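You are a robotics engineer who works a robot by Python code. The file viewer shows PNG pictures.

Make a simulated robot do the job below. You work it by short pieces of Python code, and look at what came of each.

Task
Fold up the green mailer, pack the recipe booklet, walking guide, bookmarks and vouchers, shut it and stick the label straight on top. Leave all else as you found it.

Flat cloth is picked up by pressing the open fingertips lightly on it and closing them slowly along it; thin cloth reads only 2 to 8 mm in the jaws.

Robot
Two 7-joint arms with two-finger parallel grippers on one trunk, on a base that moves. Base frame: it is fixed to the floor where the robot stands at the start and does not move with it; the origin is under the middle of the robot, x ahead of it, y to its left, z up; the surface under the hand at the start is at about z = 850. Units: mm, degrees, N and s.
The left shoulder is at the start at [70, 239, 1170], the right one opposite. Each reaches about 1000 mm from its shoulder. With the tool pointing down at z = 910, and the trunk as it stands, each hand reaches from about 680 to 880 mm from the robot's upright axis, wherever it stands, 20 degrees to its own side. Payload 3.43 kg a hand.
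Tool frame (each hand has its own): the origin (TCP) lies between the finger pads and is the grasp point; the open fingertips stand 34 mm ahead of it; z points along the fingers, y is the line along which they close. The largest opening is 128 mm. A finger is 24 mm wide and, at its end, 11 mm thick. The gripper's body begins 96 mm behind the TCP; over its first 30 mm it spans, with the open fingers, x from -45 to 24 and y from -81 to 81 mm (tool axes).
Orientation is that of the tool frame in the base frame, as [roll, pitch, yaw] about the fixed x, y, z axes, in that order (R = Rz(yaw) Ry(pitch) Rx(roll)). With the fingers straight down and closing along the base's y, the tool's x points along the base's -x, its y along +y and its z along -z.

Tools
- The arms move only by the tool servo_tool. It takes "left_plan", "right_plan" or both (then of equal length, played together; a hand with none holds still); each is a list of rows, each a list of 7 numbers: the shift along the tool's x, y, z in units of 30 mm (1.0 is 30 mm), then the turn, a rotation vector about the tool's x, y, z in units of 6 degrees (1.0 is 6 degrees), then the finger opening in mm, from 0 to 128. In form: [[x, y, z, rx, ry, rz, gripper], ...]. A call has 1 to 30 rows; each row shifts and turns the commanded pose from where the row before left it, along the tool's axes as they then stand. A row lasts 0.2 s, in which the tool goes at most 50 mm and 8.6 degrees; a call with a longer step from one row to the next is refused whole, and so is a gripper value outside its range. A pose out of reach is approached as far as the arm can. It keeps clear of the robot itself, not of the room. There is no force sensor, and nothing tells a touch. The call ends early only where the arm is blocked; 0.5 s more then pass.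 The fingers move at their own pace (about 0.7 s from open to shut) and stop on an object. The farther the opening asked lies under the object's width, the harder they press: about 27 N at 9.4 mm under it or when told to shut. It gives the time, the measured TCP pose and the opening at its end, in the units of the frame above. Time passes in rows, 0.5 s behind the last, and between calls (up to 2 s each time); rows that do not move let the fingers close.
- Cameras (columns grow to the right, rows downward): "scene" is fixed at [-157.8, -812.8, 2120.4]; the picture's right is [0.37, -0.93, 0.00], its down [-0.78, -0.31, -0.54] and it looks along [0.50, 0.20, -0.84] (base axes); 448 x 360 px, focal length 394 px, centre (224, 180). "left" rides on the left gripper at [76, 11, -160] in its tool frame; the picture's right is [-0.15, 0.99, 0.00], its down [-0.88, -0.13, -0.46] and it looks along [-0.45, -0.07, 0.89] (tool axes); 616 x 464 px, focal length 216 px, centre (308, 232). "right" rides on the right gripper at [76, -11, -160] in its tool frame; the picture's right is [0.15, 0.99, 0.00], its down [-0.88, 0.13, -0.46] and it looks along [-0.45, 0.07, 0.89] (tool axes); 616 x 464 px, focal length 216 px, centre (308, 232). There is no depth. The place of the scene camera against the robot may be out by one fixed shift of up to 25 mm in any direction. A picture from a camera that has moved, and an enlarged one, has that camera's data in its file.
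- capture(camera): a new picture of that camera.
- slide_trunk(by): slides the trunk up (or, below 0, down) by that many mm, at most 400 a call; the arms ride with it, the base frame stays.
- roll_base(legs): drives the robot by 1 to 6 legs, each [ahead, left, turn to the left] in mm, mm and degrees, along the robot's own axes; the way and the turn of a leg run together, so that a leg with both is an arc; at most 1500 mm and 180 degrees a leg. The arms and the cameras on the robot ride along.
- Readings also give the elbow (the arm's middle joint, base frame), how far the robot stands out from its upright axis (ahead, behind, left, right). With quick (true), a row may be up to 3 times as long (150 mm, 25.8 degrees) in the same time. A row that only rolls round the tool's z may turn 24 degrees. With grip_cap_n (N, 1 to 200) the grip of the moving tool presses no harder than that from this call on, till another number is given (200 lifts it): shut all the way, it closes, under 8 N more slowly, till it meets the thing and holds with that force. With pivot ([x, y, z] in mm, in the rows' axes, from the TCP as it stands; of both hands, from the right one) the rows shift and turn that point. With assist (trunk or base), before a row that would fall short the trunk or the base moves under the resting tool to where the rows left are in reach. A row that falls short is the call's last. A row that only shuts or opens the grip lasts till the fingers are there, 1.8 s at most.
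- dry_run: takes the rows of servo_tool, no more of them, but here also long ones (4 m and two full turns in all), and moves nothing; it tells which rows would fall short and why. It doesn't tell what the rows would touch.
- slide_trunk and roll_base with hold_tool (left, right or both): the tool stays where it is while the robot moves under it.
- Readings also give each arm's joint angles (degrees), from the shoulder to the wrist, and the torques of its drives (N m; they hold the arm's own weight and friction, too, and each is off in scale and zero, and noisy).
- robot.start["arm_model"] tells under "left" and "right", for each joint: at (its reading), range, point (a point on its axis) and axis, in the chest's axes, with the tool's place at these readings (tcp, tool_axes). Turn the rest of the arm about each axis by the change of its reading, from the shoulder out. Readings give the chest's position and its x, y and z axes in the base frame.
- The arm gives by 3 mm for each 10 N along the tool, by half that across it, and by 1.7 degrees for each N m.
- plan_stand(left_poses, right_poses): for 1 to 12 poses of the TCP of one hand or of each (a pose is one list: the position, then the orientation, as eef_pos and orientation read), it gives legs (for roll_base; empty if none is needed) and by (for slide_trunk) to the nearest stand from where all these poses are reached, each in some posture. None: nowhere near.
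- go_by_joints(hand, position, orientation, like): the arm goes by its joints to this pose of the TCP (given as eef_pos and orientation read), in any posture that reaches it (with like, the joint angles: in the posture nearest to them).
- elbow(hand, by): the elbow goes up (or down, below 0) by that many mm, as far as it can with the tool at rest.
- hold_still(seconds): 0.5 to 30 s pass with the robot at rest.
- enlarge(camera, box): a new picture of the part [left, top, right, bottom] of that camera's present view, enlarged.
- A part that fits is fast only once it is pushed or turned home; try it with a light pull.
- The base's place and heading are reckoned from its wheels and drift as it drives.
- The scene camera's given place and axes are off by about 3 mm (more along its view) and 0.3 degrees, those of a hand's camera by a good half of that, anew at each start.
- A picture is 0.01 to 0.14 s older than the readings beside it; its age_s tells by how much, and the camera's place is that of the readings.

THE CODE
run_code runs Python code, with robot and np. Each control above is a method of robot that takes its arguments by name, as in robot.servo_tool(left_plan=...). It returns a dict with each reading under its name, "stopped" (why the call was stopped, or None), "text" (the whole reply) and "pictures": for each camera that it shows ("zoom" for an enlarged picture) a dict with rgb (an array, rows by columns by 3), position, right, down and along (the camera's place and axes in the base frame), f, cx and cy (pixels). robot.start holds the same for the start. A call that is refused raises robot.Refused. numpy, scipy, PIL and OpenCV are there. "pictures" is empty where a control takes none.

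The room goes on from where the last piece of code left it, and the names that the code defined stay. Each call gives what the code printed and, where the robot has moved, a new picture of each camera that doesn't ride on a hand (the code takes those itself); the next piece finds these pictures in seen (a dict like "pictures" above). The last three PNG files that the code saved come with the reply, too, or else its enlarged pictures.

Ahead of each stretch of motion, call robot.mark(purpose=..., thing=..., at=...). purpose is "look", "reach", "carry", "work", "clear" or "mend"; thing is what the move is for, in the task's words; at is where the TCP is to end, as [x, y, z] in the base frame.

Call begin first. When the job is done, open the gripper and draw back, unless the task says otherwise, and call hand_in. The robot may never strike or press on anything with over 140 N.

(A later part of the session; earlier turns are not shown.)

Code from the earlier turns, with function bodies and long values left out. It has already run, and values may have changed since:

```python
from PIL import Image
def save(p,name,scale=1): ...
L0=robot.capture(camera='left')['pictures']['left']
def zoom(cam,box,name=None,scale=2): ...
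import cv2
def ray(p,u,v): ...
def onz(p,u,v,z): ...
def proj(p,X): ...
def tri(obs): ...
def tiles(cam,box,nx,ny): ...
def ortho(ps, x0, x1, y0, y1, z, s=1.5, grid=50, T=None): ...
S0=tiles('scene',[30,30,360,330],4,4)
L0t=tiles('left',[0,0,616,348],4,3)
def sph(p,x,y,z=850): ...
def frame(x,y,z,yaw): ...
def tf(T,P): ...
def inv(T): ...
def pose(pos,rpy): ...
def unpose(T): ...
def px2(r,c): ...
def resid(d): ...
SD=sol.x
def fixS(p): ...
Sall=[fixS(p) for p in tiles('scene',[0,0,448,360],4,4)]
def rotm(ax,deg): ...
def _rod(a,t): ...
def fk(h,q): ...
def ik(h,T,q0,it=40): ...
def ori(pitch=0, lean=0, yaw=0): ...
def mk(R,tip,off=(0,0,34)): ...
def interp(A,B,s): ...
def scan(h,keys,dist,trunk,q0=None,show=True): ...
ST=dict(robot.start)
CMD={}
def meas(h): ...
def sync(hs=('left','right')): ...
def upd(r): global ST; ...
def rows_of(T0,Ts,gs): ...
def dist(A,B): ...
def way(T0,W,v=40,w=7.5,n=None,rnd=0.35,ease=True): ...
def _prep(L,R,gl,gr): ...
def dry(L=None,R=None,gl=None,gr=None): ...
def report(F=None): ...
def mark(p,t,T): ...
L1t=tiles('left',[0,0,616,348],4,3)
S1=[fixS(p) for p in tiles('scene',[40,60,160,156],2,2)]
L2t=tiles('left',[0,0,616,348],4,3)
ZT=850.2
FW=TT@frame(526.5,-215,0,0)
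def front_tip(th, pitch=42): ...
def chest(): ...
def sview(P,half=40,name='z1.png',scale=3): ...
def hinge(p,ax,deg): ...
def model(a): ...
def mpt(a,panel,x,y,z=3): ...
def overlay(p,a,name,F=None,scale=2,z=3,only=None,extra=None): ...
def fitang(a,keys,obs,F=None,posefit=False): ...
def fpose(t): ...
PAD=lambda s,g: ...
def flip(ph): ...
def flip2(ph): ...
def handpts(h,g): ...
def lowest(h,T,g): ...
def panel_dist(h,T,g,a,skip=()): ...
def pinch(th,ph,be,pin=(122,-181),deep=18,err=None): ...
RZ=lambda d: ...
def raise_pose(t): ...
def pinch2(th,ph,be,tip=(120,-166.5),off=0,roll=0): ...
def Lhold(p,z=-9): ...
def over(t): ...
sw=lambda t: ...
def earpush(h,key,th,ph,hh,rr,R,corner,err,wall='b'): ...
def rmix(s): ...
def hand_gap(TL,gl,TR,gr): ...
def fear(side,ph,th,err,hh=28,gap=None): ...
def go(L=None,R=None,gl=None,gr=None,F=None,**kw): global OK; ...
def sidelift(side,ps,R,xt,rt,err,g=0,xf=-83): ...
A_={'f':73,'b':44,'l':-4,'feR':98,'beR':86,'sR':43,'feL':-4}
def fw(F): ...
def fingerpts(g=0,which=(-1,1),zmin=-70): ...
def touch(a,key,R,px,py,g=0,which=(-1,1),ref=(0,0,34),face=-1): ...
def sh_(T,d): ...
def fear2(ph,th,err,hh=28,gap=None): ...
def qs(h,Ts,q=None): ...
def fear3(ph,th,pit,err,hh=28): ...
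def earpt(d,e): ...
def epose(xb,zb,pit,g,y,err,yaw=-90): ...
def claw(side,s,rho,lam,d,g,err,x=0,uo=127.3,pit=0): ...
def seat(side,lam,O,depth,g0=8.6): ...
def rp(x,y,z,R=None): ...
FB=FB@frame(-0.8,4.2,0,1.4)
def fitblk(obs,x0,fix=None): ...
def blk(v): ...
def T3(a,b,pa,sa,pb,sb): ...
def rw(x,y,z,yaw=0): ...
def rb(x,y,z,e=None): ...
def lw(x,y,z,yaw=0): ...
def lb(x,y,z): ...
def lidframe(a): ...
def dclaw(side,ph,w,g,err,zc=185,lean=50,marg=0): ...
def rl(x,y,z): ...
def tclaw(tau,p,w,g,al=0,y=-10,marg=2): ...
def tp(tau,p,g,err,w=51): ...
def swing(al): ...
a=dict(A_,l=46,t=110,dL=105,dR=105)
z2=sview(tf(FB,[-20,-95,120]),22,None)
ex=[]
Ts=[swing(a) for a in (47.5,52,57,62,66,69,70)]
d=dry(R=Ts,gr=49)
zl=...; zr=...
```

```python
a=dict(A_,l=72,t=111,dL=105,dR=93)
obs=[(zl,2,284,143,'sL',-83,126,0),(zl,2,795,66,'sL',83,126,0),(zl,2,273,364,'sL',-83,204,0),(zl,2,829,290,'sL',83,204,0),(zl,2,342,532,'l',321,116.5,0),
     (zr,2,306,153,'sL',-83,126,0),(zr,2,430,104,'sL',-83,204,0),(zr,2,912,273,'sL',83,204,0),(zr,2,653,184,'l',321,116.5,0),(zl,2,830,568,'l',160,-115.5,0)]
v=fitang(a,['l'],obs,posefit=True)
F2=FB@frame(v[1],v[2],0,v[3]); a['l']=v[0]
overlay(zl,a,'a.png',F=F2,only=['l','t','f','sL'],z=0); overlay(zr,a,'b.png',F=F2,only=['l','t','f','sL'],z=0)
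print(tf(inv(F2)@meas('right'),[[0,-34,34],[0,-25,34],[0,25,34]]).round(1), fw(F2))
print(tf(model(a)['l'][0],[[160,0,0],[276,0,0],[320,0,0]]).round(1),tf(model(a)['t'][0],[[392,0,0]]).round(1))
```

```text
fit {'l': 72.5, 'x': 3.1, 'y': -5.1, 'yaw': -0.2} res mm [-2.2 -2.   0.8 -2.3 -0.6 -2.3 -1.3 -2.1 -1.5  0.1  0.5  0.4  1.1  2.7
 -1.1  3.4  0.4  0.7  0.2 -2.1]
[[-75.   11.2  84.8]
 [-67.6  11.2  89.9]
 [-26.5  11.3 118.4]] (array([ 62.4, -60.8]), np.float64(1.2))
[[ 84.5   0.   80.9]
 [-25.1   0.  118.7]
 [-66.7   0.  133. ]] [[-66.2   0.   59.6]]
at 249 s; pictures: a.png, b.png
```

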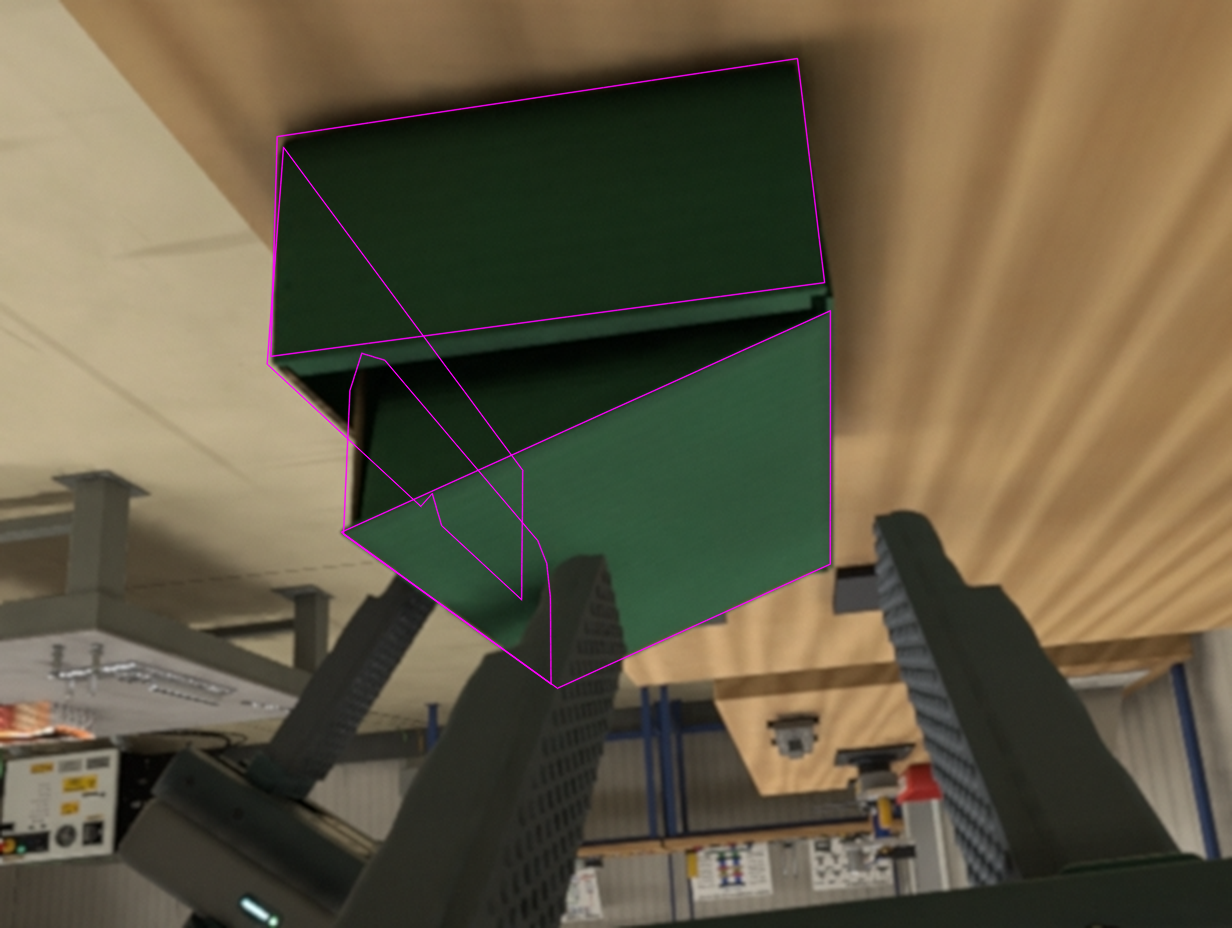

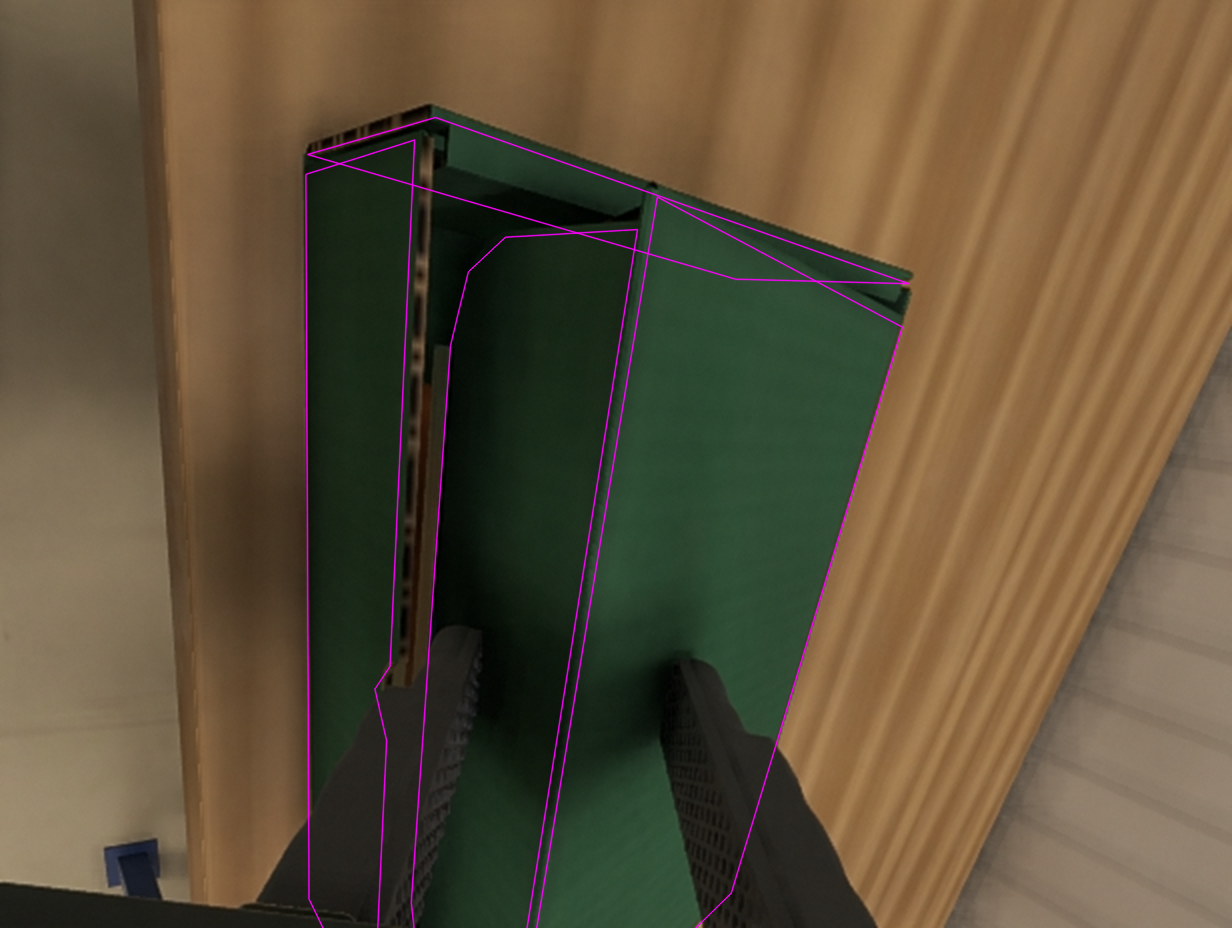

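```python
FB=F2
Pc=tf(inv(FB)@CMD['right'],[0,24.5,34]); print(Pc)
HP=np.array([84.5,0,80.9]); rr=np.hypot(*(Pc-HP)[[0,2]]); a0=np.degrees(np.arctan2(HP[0]-Pc[0],Pc[2]-HP[2])); print(rr,a0)
def prs(al,p,g,dz=0):
    s,c=np.sin(np.radians(al)),np.cos(np.radians(al))
    return FB@mk(ori(p,0,-90),[HP[0]-rr*s,Pc[1],HP[2]+rr*c+dz],(0,g/2,34))
S=[(a0,31.5,49),(a0+.3,25.5,53),(a0+.8,19.5,60),(a0+2.3,13.5,70),(77,8.5,80),(81.5,5,86),(86,3.5,86),(89.5,3,86),(91.3,3,86)]
Ts=[prs(*s) for s in S]; G=[s[2] for s in S]
for T,g in zip(Ts,G): print(tf(inv(FB)@T,[[0,-g/2-9,34],[0,-g/2,34],[0,g/2,34]])[:,[0,2]].round(1).tolist(), np.round(dist(CMD['right'],T)), hand_gap(CMD['left'],56,T,g))
d=dry(R=Ts,gr=G)
if 'every row' in d['text']:
    mark('work','green mailer lid',Ts[-1])
    r=go(R=Ts,gr=G)
    print(tf(inv(FB)@meas('right'),[0,43,34]))
    SP=robot.capture(camera='scene')['pictures']['scene']
    zs=sview(tf(FB,[0,-20,90]),55,'a.png',3)
    zl=zoom('left',[180,80,380,290],'b.png',2)
    zr=zoom('right',[200,20,440,280],'c.png',2)
```

```text
[-26.38653625  11.77676807 117.58186748]
116.79633266371526 71.69550464248105
[[-75.8, 87.3], [-68.2, 92.0], [-26.4, 117.6]] [3. 4.] 154
[[-82.5, 90.3], [-74.4, 94.2], [-26.6, 117.0]] [ 5. 10.] 152
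[[-91.9, 93.0], [-83.4, 96.0], [-26.9, 116.0]] [ 7. 16.] 151
[[-104.6, 94.7], [-95.8, 96.8], [-27.8, 113.1]] [ 8. 22.] 148
[[-117.3, 94.0], [-108.4, 95.3], [-29.3, 107.2]] [ 9. 27.] 144
[[-125.7, 89.9], [-116.7, 90.7], [-31.0, 98.2]] [11. 30.] 137
[[-126.8, 83.2], [-117.9, 83.8], [-32.0, 89.0]] [16. 32.] 131
[[-127.2, 76.9], [-118.2, 77.4], [-32.3, 81.9]] [21. 32.] 127
[[-127.1, 73.3], [-118.1, 73.7], [-32.3, 78.3]] [24. 32.] 126
DRY 9 every row is in reach
left tip [ 54.  174.7 180.7] err [ 1.   0.6 -0.5] rot [0.2 0.2 0. ] gap 55.9 q [74, 48, -61, 100, 114, -70, -40]
right tip [-74.5  10.9  76.7] err [ 0.6 -0.7  0.6] rot [-0.3 -0.3  0. ] gap 86.5 q [118, 19, -119, 121, -80, 62, 2]
[-31.53099358  10.95735379  79.13206275]
at 251 s; pictures: scene, a.png, b.png, c.png
```

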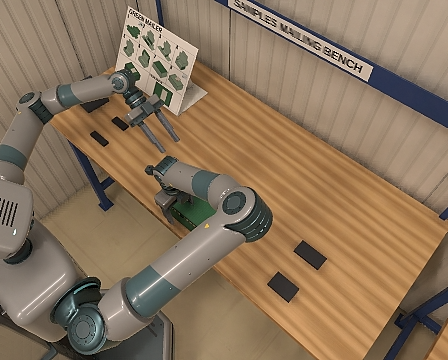

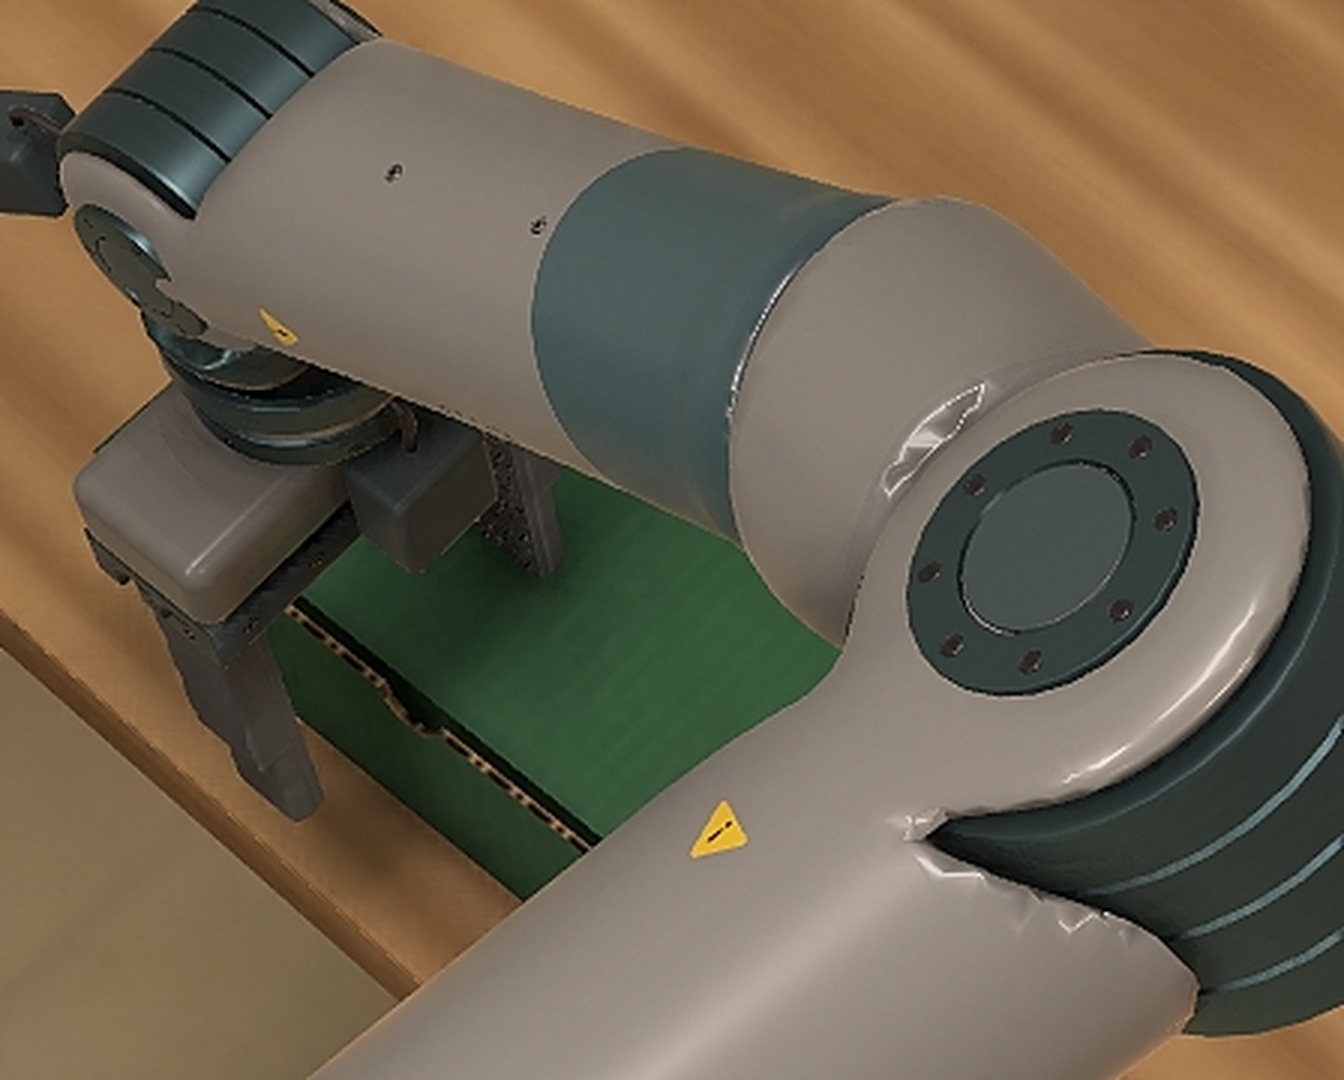

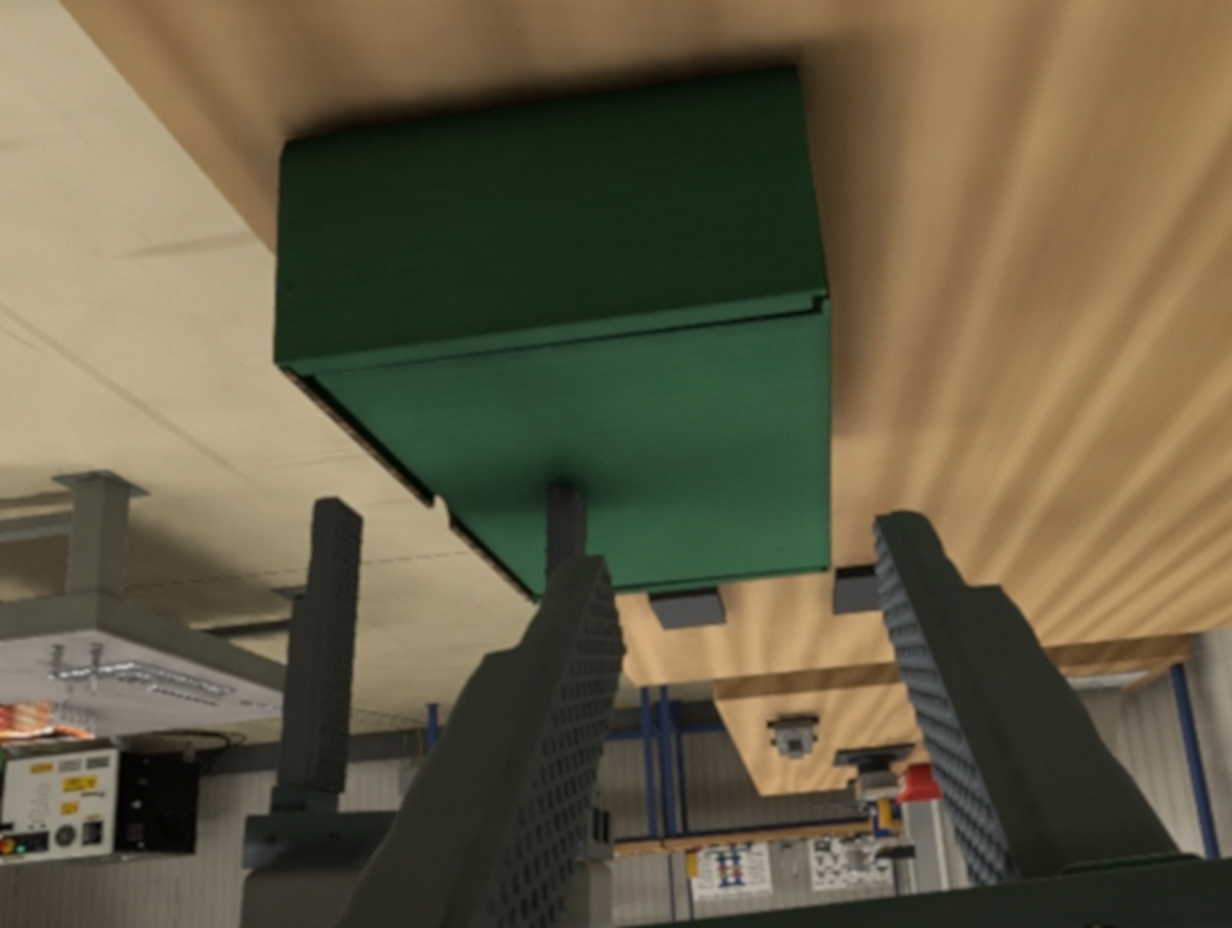

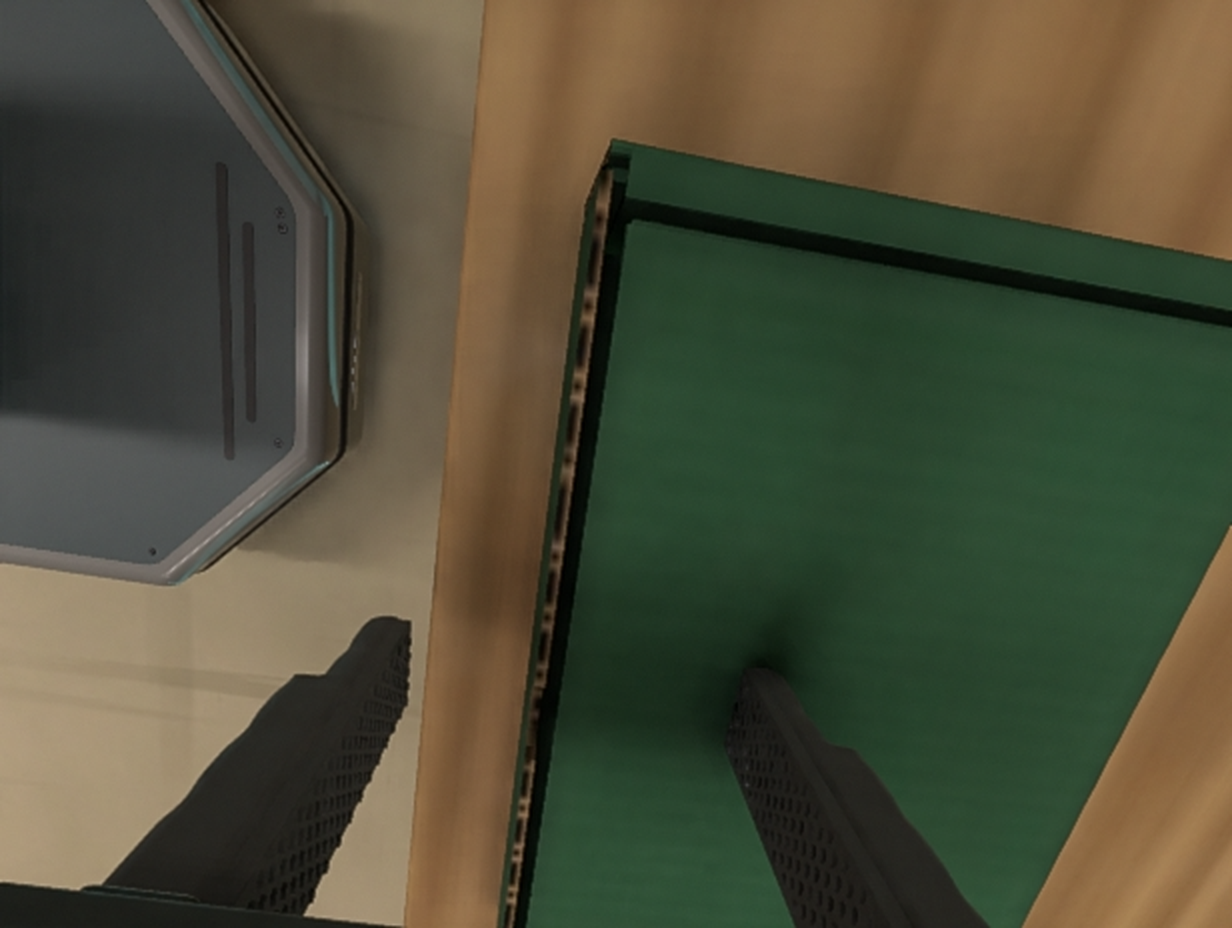

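```python
p=zoom('scene',[110,55,190,119],'a.png',2.5)
print([ (k,type(globals()[k]), globals()[k]['rgb'].shape if isinstance(globals()[k],dict) and 'rgb' in globals()[k] else None) for k in ('S1','L0','L0t') if k in globals()])
save(S1,'b.png',2); save(L0,'c.png',2)
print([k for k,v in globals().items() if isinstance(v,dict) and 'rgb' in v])
```

```text
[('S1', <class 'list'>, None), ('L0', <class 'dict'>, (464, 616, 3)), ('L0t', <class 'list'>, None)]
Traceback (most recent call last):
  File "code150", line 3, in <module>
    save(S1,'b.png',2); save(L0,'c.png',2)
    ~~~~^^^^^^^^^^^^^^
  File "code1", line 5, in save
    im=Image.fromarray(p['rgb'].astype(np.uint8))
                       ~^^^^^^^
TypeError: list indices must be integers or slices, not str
at 251 s; pictures: a.png
```

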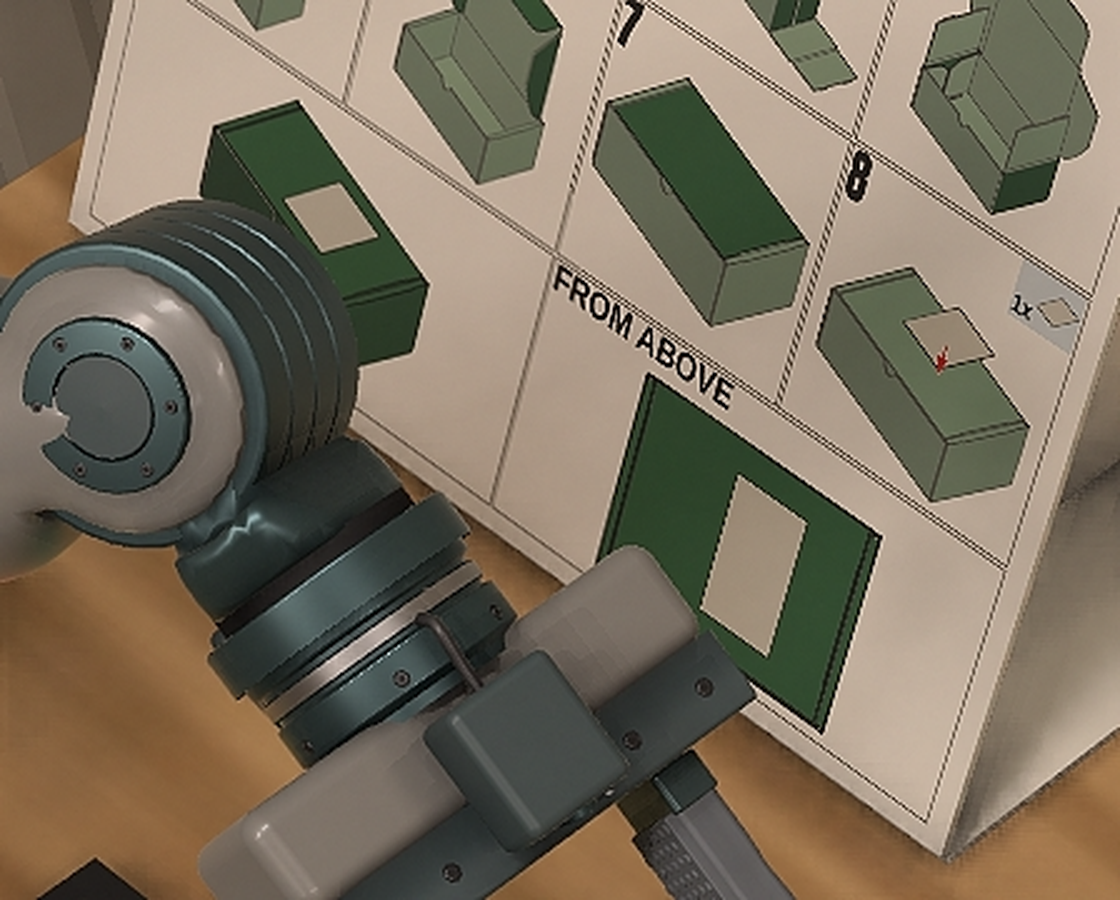

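```python
pics={}
for k,v in list(globals().items()):
    if isinstance(v,dict) and 'rgb' in v: pics[k]=v
    elif isinstance(v,list) and len(v)>0 and isinstance(v[0],dict) and 'rgb' in v[0]: print(k,len(v),[round(q['f']) for q in v][:3])
print({k:round(v['f']) for k,v in pics.items()})
save(L0,'c.png',2)
```

```text
S0 16 [1891, 1891, 1891]
L0t 12 [862, 862, 862]
R0t 12 [862, 862, 862]
Sall 16 [1576, 1576, 1576]
L1t 12 [862, 862, 862]
R1t 12 [862, 862, 862]
S1 4 [2941, 2941, 2941]
L2t 12 [862, 862, 862]
Lt 12 [862, 862, 862]
Rt 12 [862, 862, 862]
{'z': 1282, 'p': 2206, 'L0': 216, 'c_': 1250, 's1': 2632, 's2': 2632, 'SP': 394, 'Lp': 216, 'Rp': 216, 'p0': 1604, 'p1': 1261, 'Lc': 216, 'Lc0': 216, 'Rc': 216, 'z2': 4011, 'Rc0': 216, 'p2': 2445, 'z1': 417, 'pa': 5454, 'pb': 5454, 'z3': 1282, 'pS': 1838, 'pS2': 2941, 'zA': 577, 'RcA': 216, 'pr_': 4011, 'zl': 476, 'zs': 1604, 'zr': 385}
at 251 s; pictures: c.png
```

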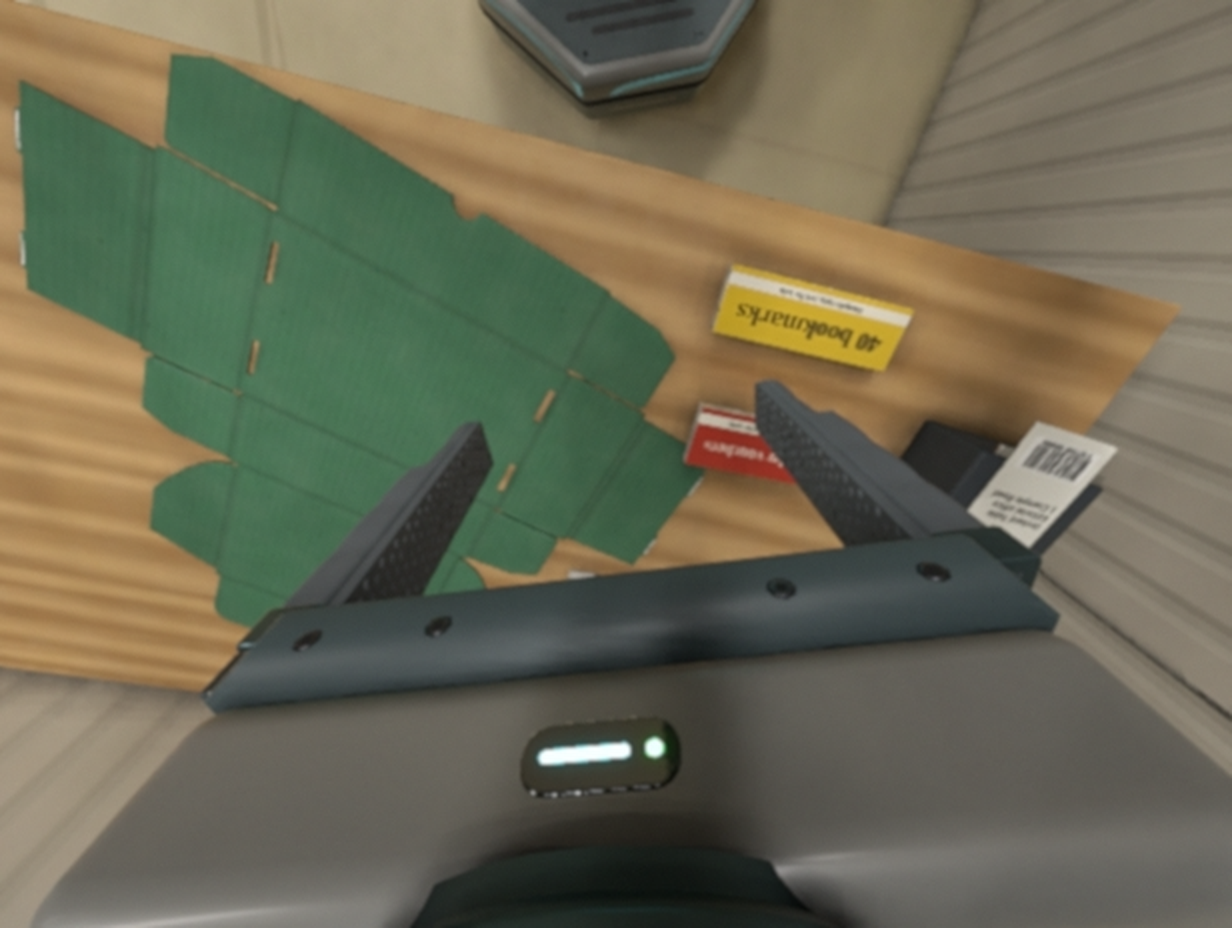

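```python
def fx(ps): return [fixS(q) if np.allclose(q['position'],SP['position'],atol=0.5) else q for q in ps]
print([np.round(v[0]['position']) for v in (S0,Sall,S1)], SP['position'], SD)
ims=[ortho(fx(v),20,260,580,780,100,s=2.2,T=FW) for v in (S0,Sall,S1)]
ims2=[ortho(v,20,260,580,780,100,s=2.2,T=FW) for v in (L0t,L1t,L2t)]
Image.fromarray(np.vstack([np.hstack(ims),np.hstack(ims2)])).save('a.png')
# mosaic of the card from S0 / Sall
def mosaic(ps,box,s):
    l,t,r,b=box; U,V=np.meshgrid(l+(np.arange(int((r-l)*s))+.5)/s,t+(np.arange(int((b-t)*s))+.5)/s)
    B=SP; D=np.array(B['along'])+((U-B['cx'])/B['f'])[...,None]*np.array(B['right'])+((V-B['cy'])/B['f'])[...,None]*np.array(B['down'])
    out=np.zeros(U.shape+(3,),np.uint8)
    for p in ps:
        uv=proj(p,np.array(p['position'])+1000*D).astype(np.float32);h,w=p['rgb'].shape[:2]
        m=(uv[...,0]>=0)&(uv[...,0]<=w)&(uv[...,1]>=0)&(uv[...,1]<=h)
        im=cv2.remap(p['rgb'].astype(np.uint8),uv[...,0]-.5,uv[...,1]-.5,cv2.INTER_CUBIC,borderMode=cv2.BORDER_REPLICATE); out[m]=im[m]
    return out
Image.fromarray(mosaic(S0,[100,0,210,120],9)).save('b.png')
Image.fromarray(mosaic(Sall,[100,0,210,120],9)).save('c.png')
```

```text
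[array([-158., -813., 2120.]), array([-148., -800., 2125.]), array([-148., -800., 2125.])] [-157.9 -812.8 2120.4] [ 9.43782243 12.73473566  4.44194954]
at 251 s; pictures: a.png, b.png, c.png
```

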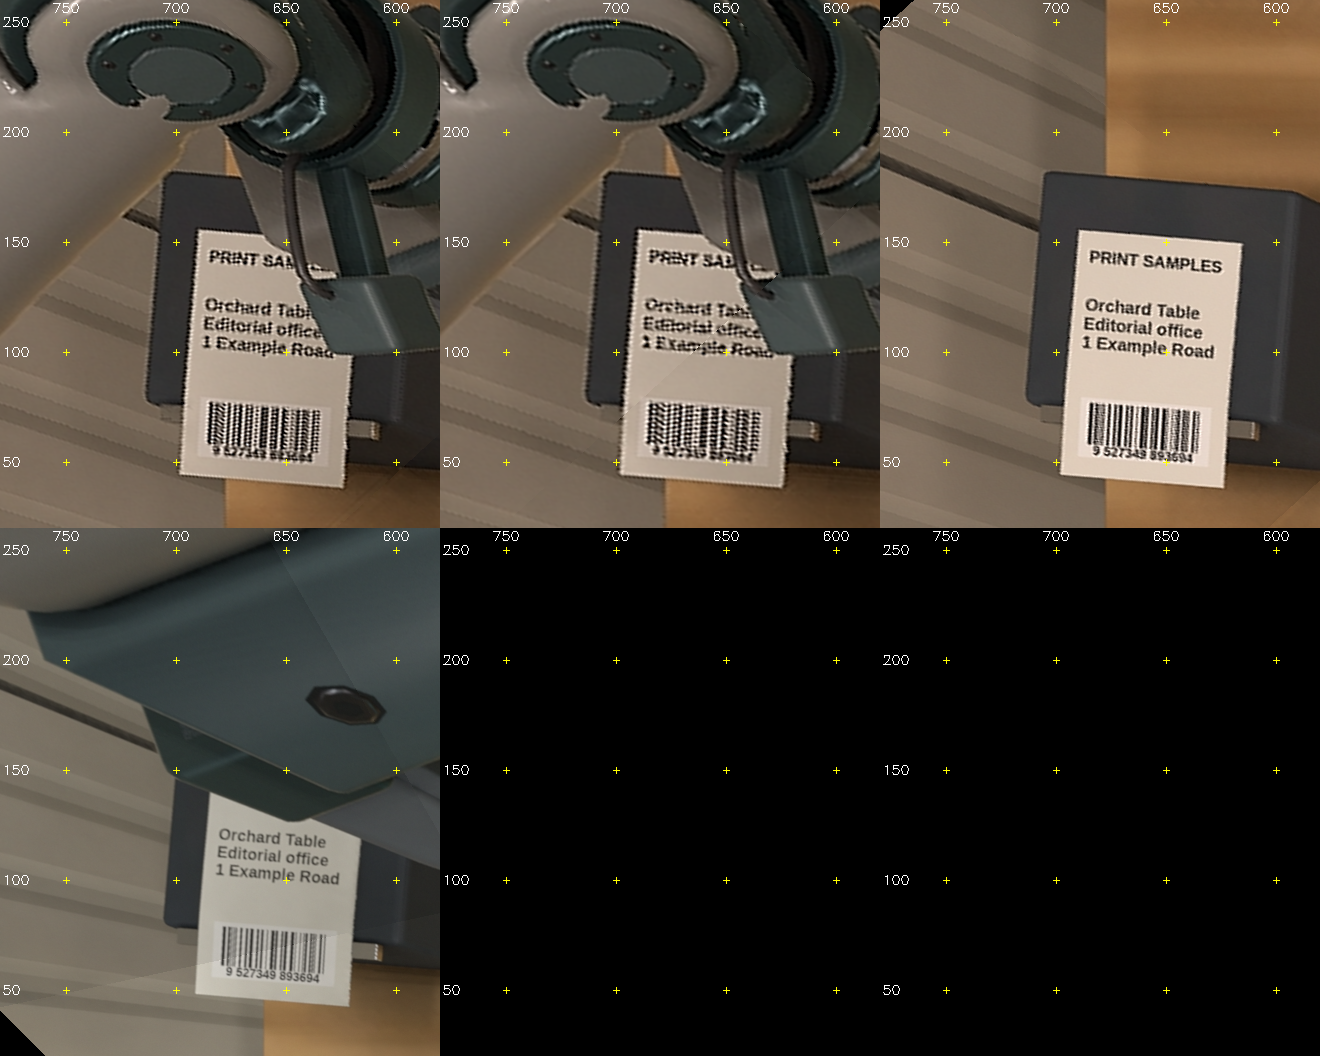

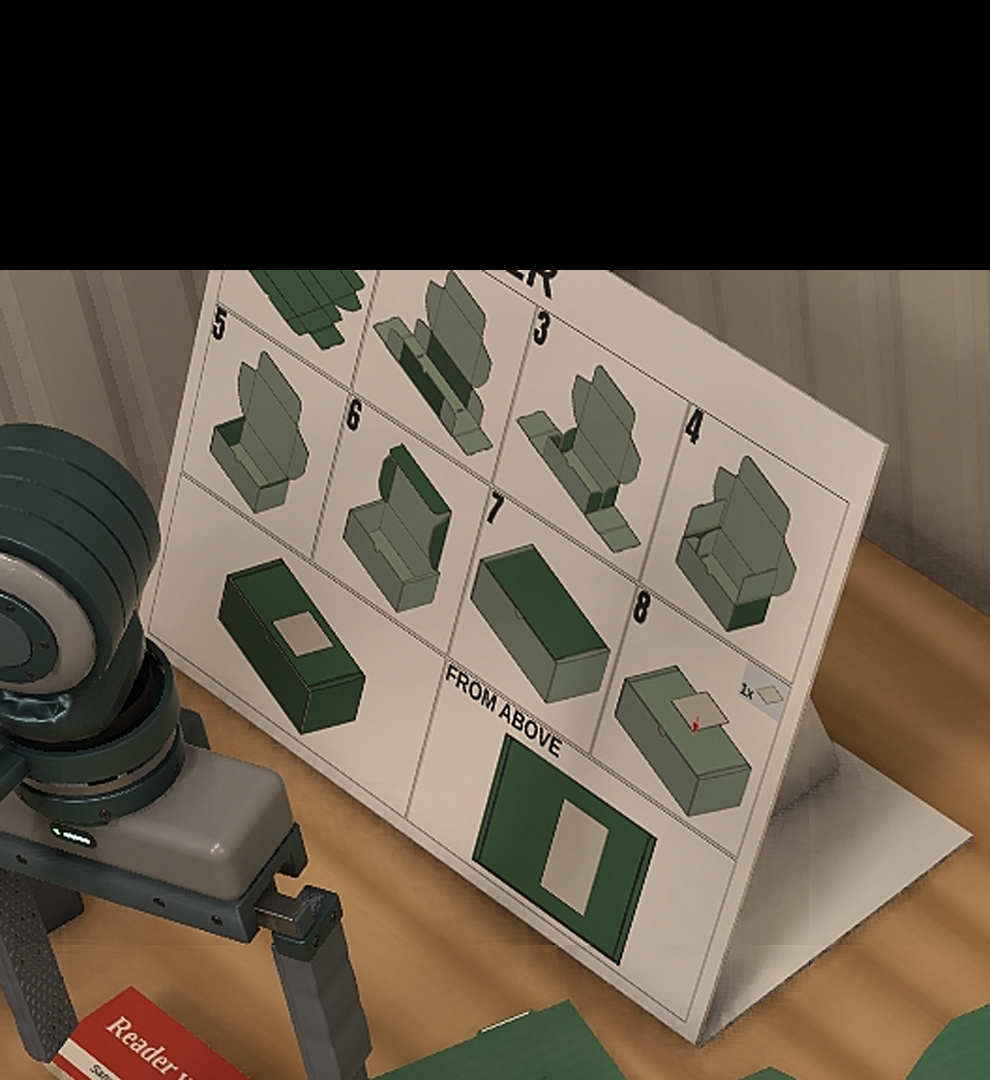

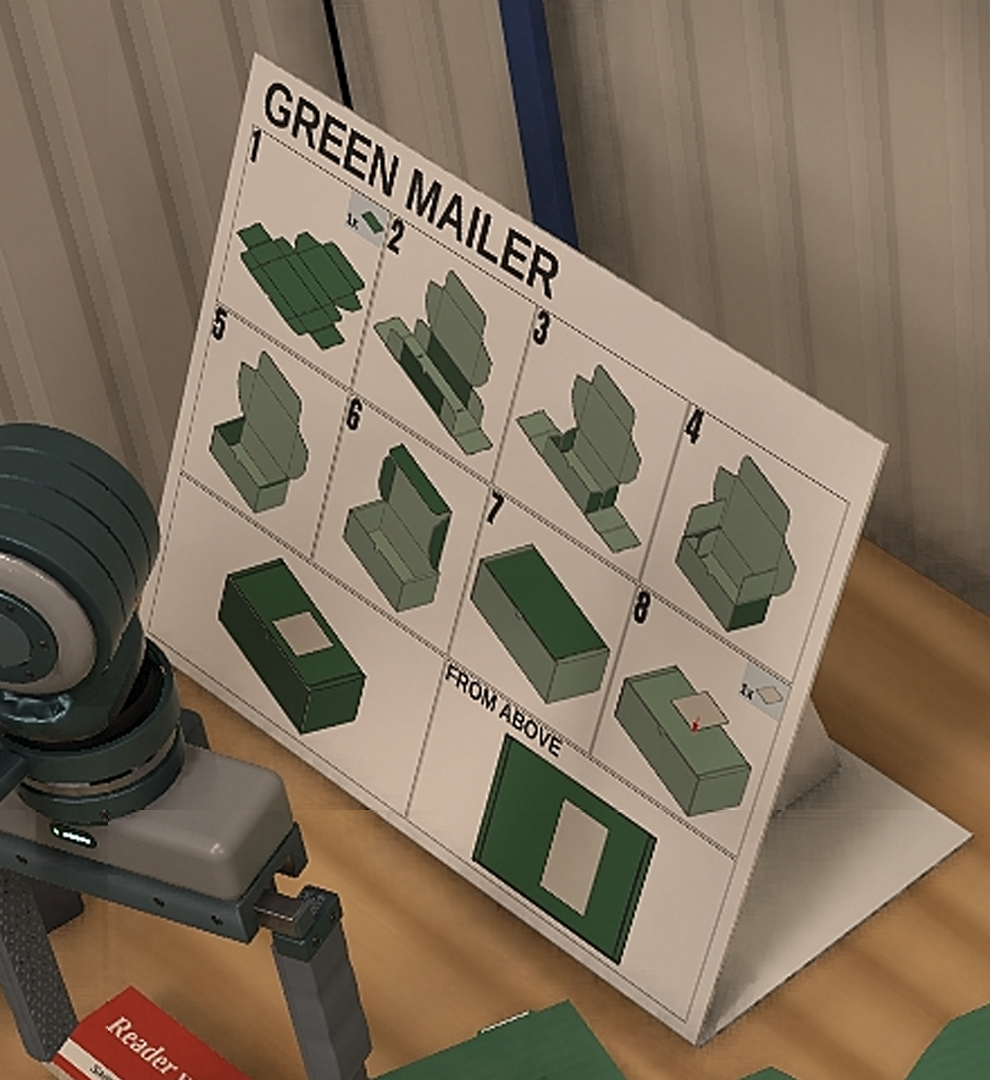

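```python
m=mosaic(S0,[100,0,210,120],9)
src=np.float32([[254,52],[888,445],[697,1045],[147,640]])
# bottom-left corner of the card is partly hidden: use the FROM ABOVE box for the measure
bx=np.float32([[506,733],[657,839],[620,965],[472,858]]); Wd,Dp=252,168
H=cv2.getPerspectiveTransform(bx,np.float32([[0,0],[Wd,0],[Wd,Dp],[0,Dp]])*3+np.float32([800,150]))
o=cv2.warpPerspective(m,H,(1700,760),flags=cv2.INTER_CUBIC)
H2=cv2.getPerspectiveTransform(bx,np.float32([[0,0],[Wd,0],[Wd,Dp],[0,Dp]])*1.6+np.float32([850,520]))
Image.fromarray(cv2.warpPerspective(m,H2,(1500,850),flags=cv2.INTER_CUBIC)).save('a.png')
Image.fromarray(o[100:720,750:1620]).save('b.png')
lab=cv2.perspectiveTransform(np.float32([[[565,799],[608,829],[585,916],[541,885]]]),cv2.getPerspectiveTransform(bx,np.float32([[0,0],[Wd,0],[Wd,Dp],[0,Dp]])))[0]
print(lab.round(1), lab.mean(0)-[Wd/2,Dp/2])
ims=[]
for z in (100,110,120):
    ims.append(np.vstack([ortho(fx(S1),20,180,570,720,z,s=3,T=FW,grid=20),ortho(L0t,20,180,570,720,z,s=3,T=FW,grid=20)]))
Image.fromarray(np.hstack(ims)).save('c.png')
```

```text
[[109.4  27.2]
 [181.   26.8]
 [183.8 141.5]
 [109.7 142.2]] [19.97918701  0.39671326]
at 251 s; pictures: a.png, b.png, c.png
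```

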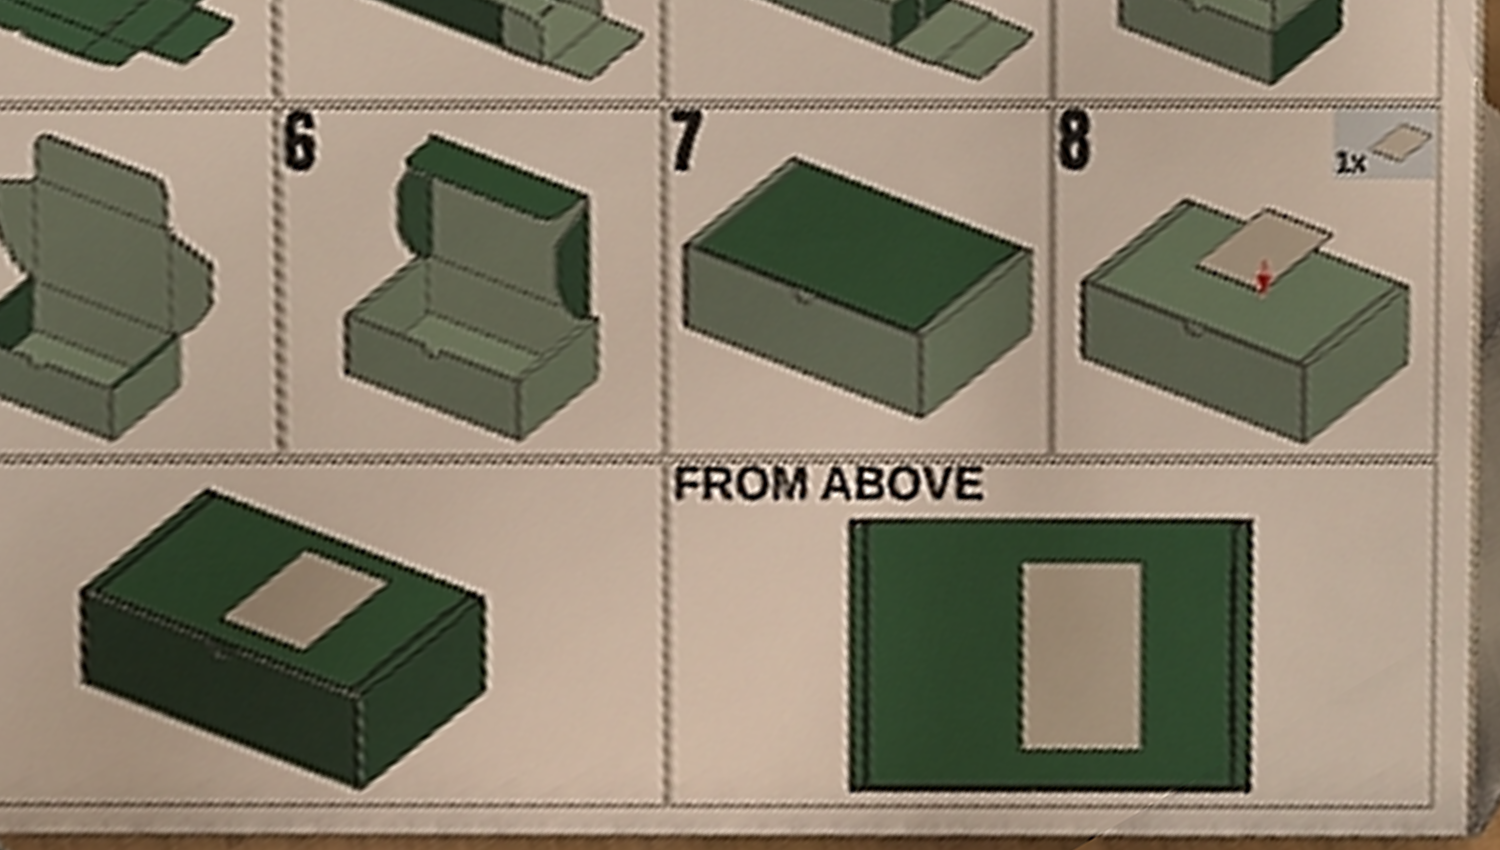

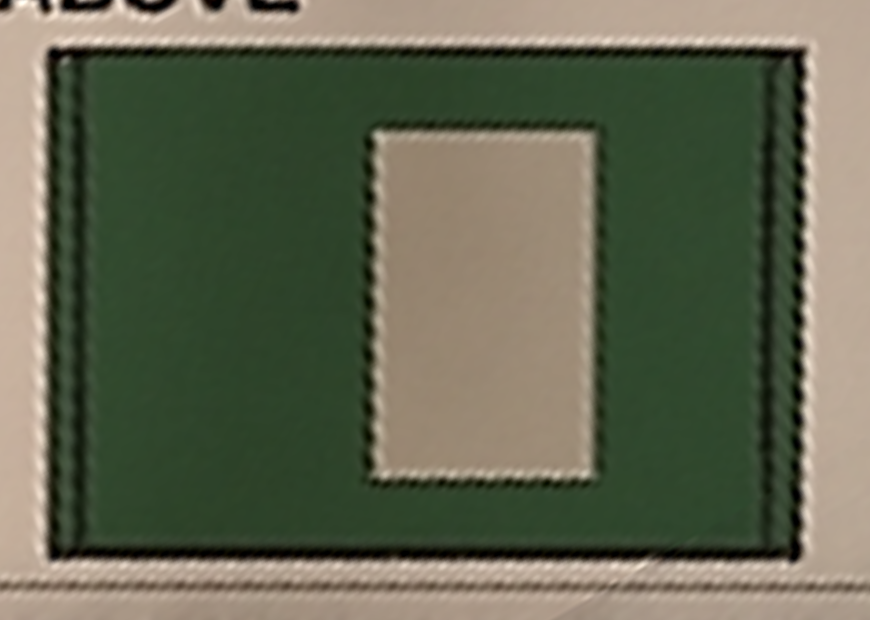

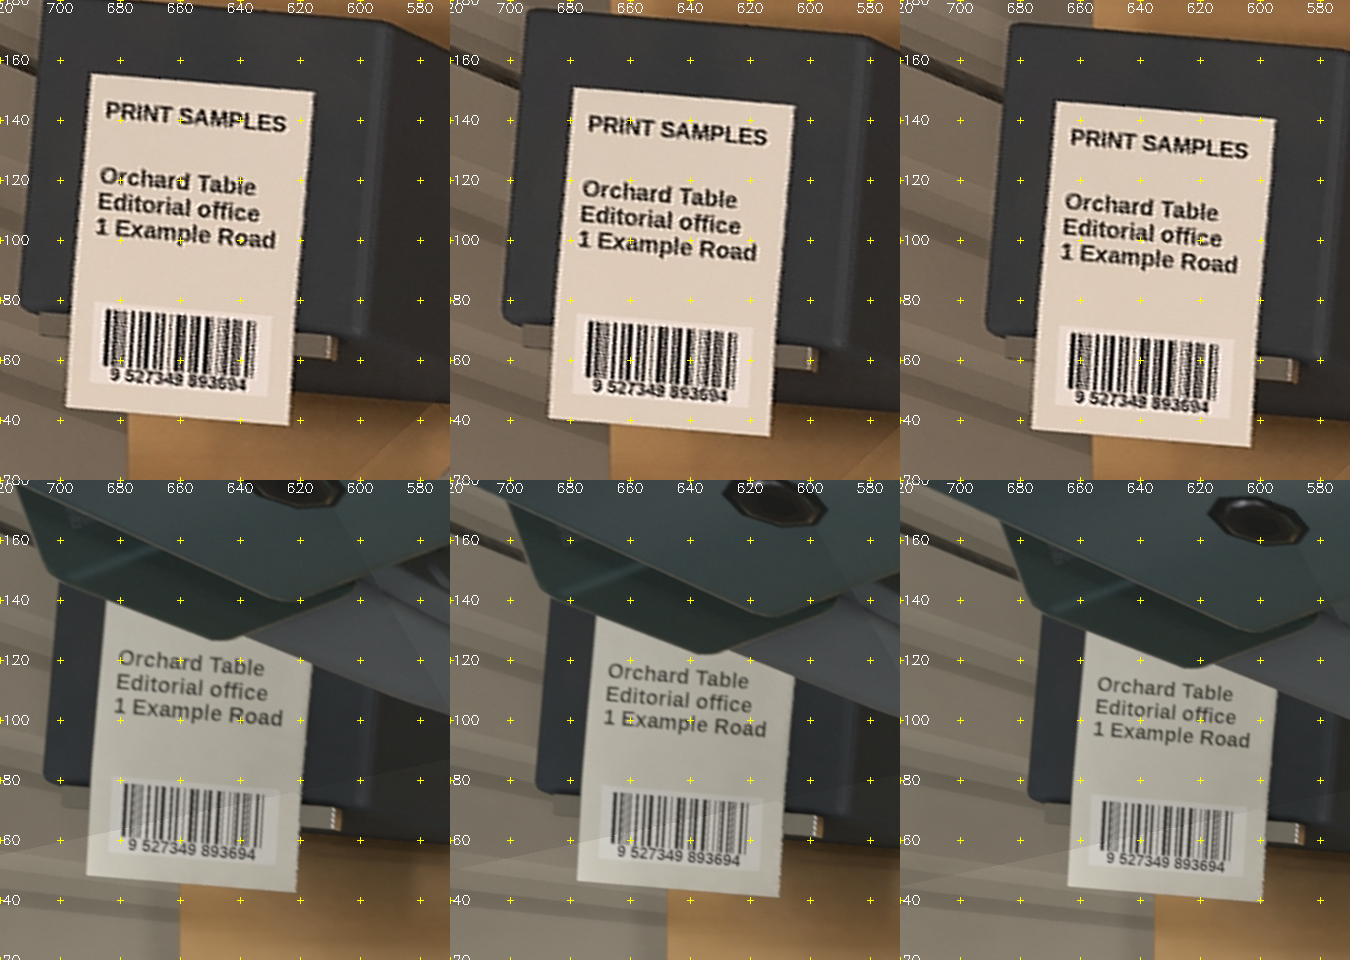

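```python
W=lambda X: tf(inv(FW),X).round(1)
print('wall',[W(onz(L0,u/2,v/2,0)) for u,v in ((972,5),(888,222))])
print('table corner',W(onz(L0,1178/2,305/2,ZT)),W(onz(L0,1100/2,420/2,ZT)))
print('cam',W(L0['position']),W(fx(S1)[0]['position']))
m=mosaic(S1,[55,55,115,125],15); Image.fromarray(m).save('a.png')
Image.fromarray(np.hstack([ortho(fx(S1),-80,320,480,880,0,s=1.8,T=FW),ortho(L0t,-80,320,480,880,0,s=1.8,T=FW)])).save('b.png')
zs=zoom('scene',[0,130,125,230],'c.png',2)
```

```text
wall [array([-593. ,  942.8, -850.2]), array([-195.2,  964.7, -850.2])]
table corner [-57.9 779.6   0. ] [ 44.8 788.3   0. ]
cam [ -3.3 312.  380.1] [-385.3 -586.4 1274.6]
at 251 s; pictures: a.png, b.png, c.png
```

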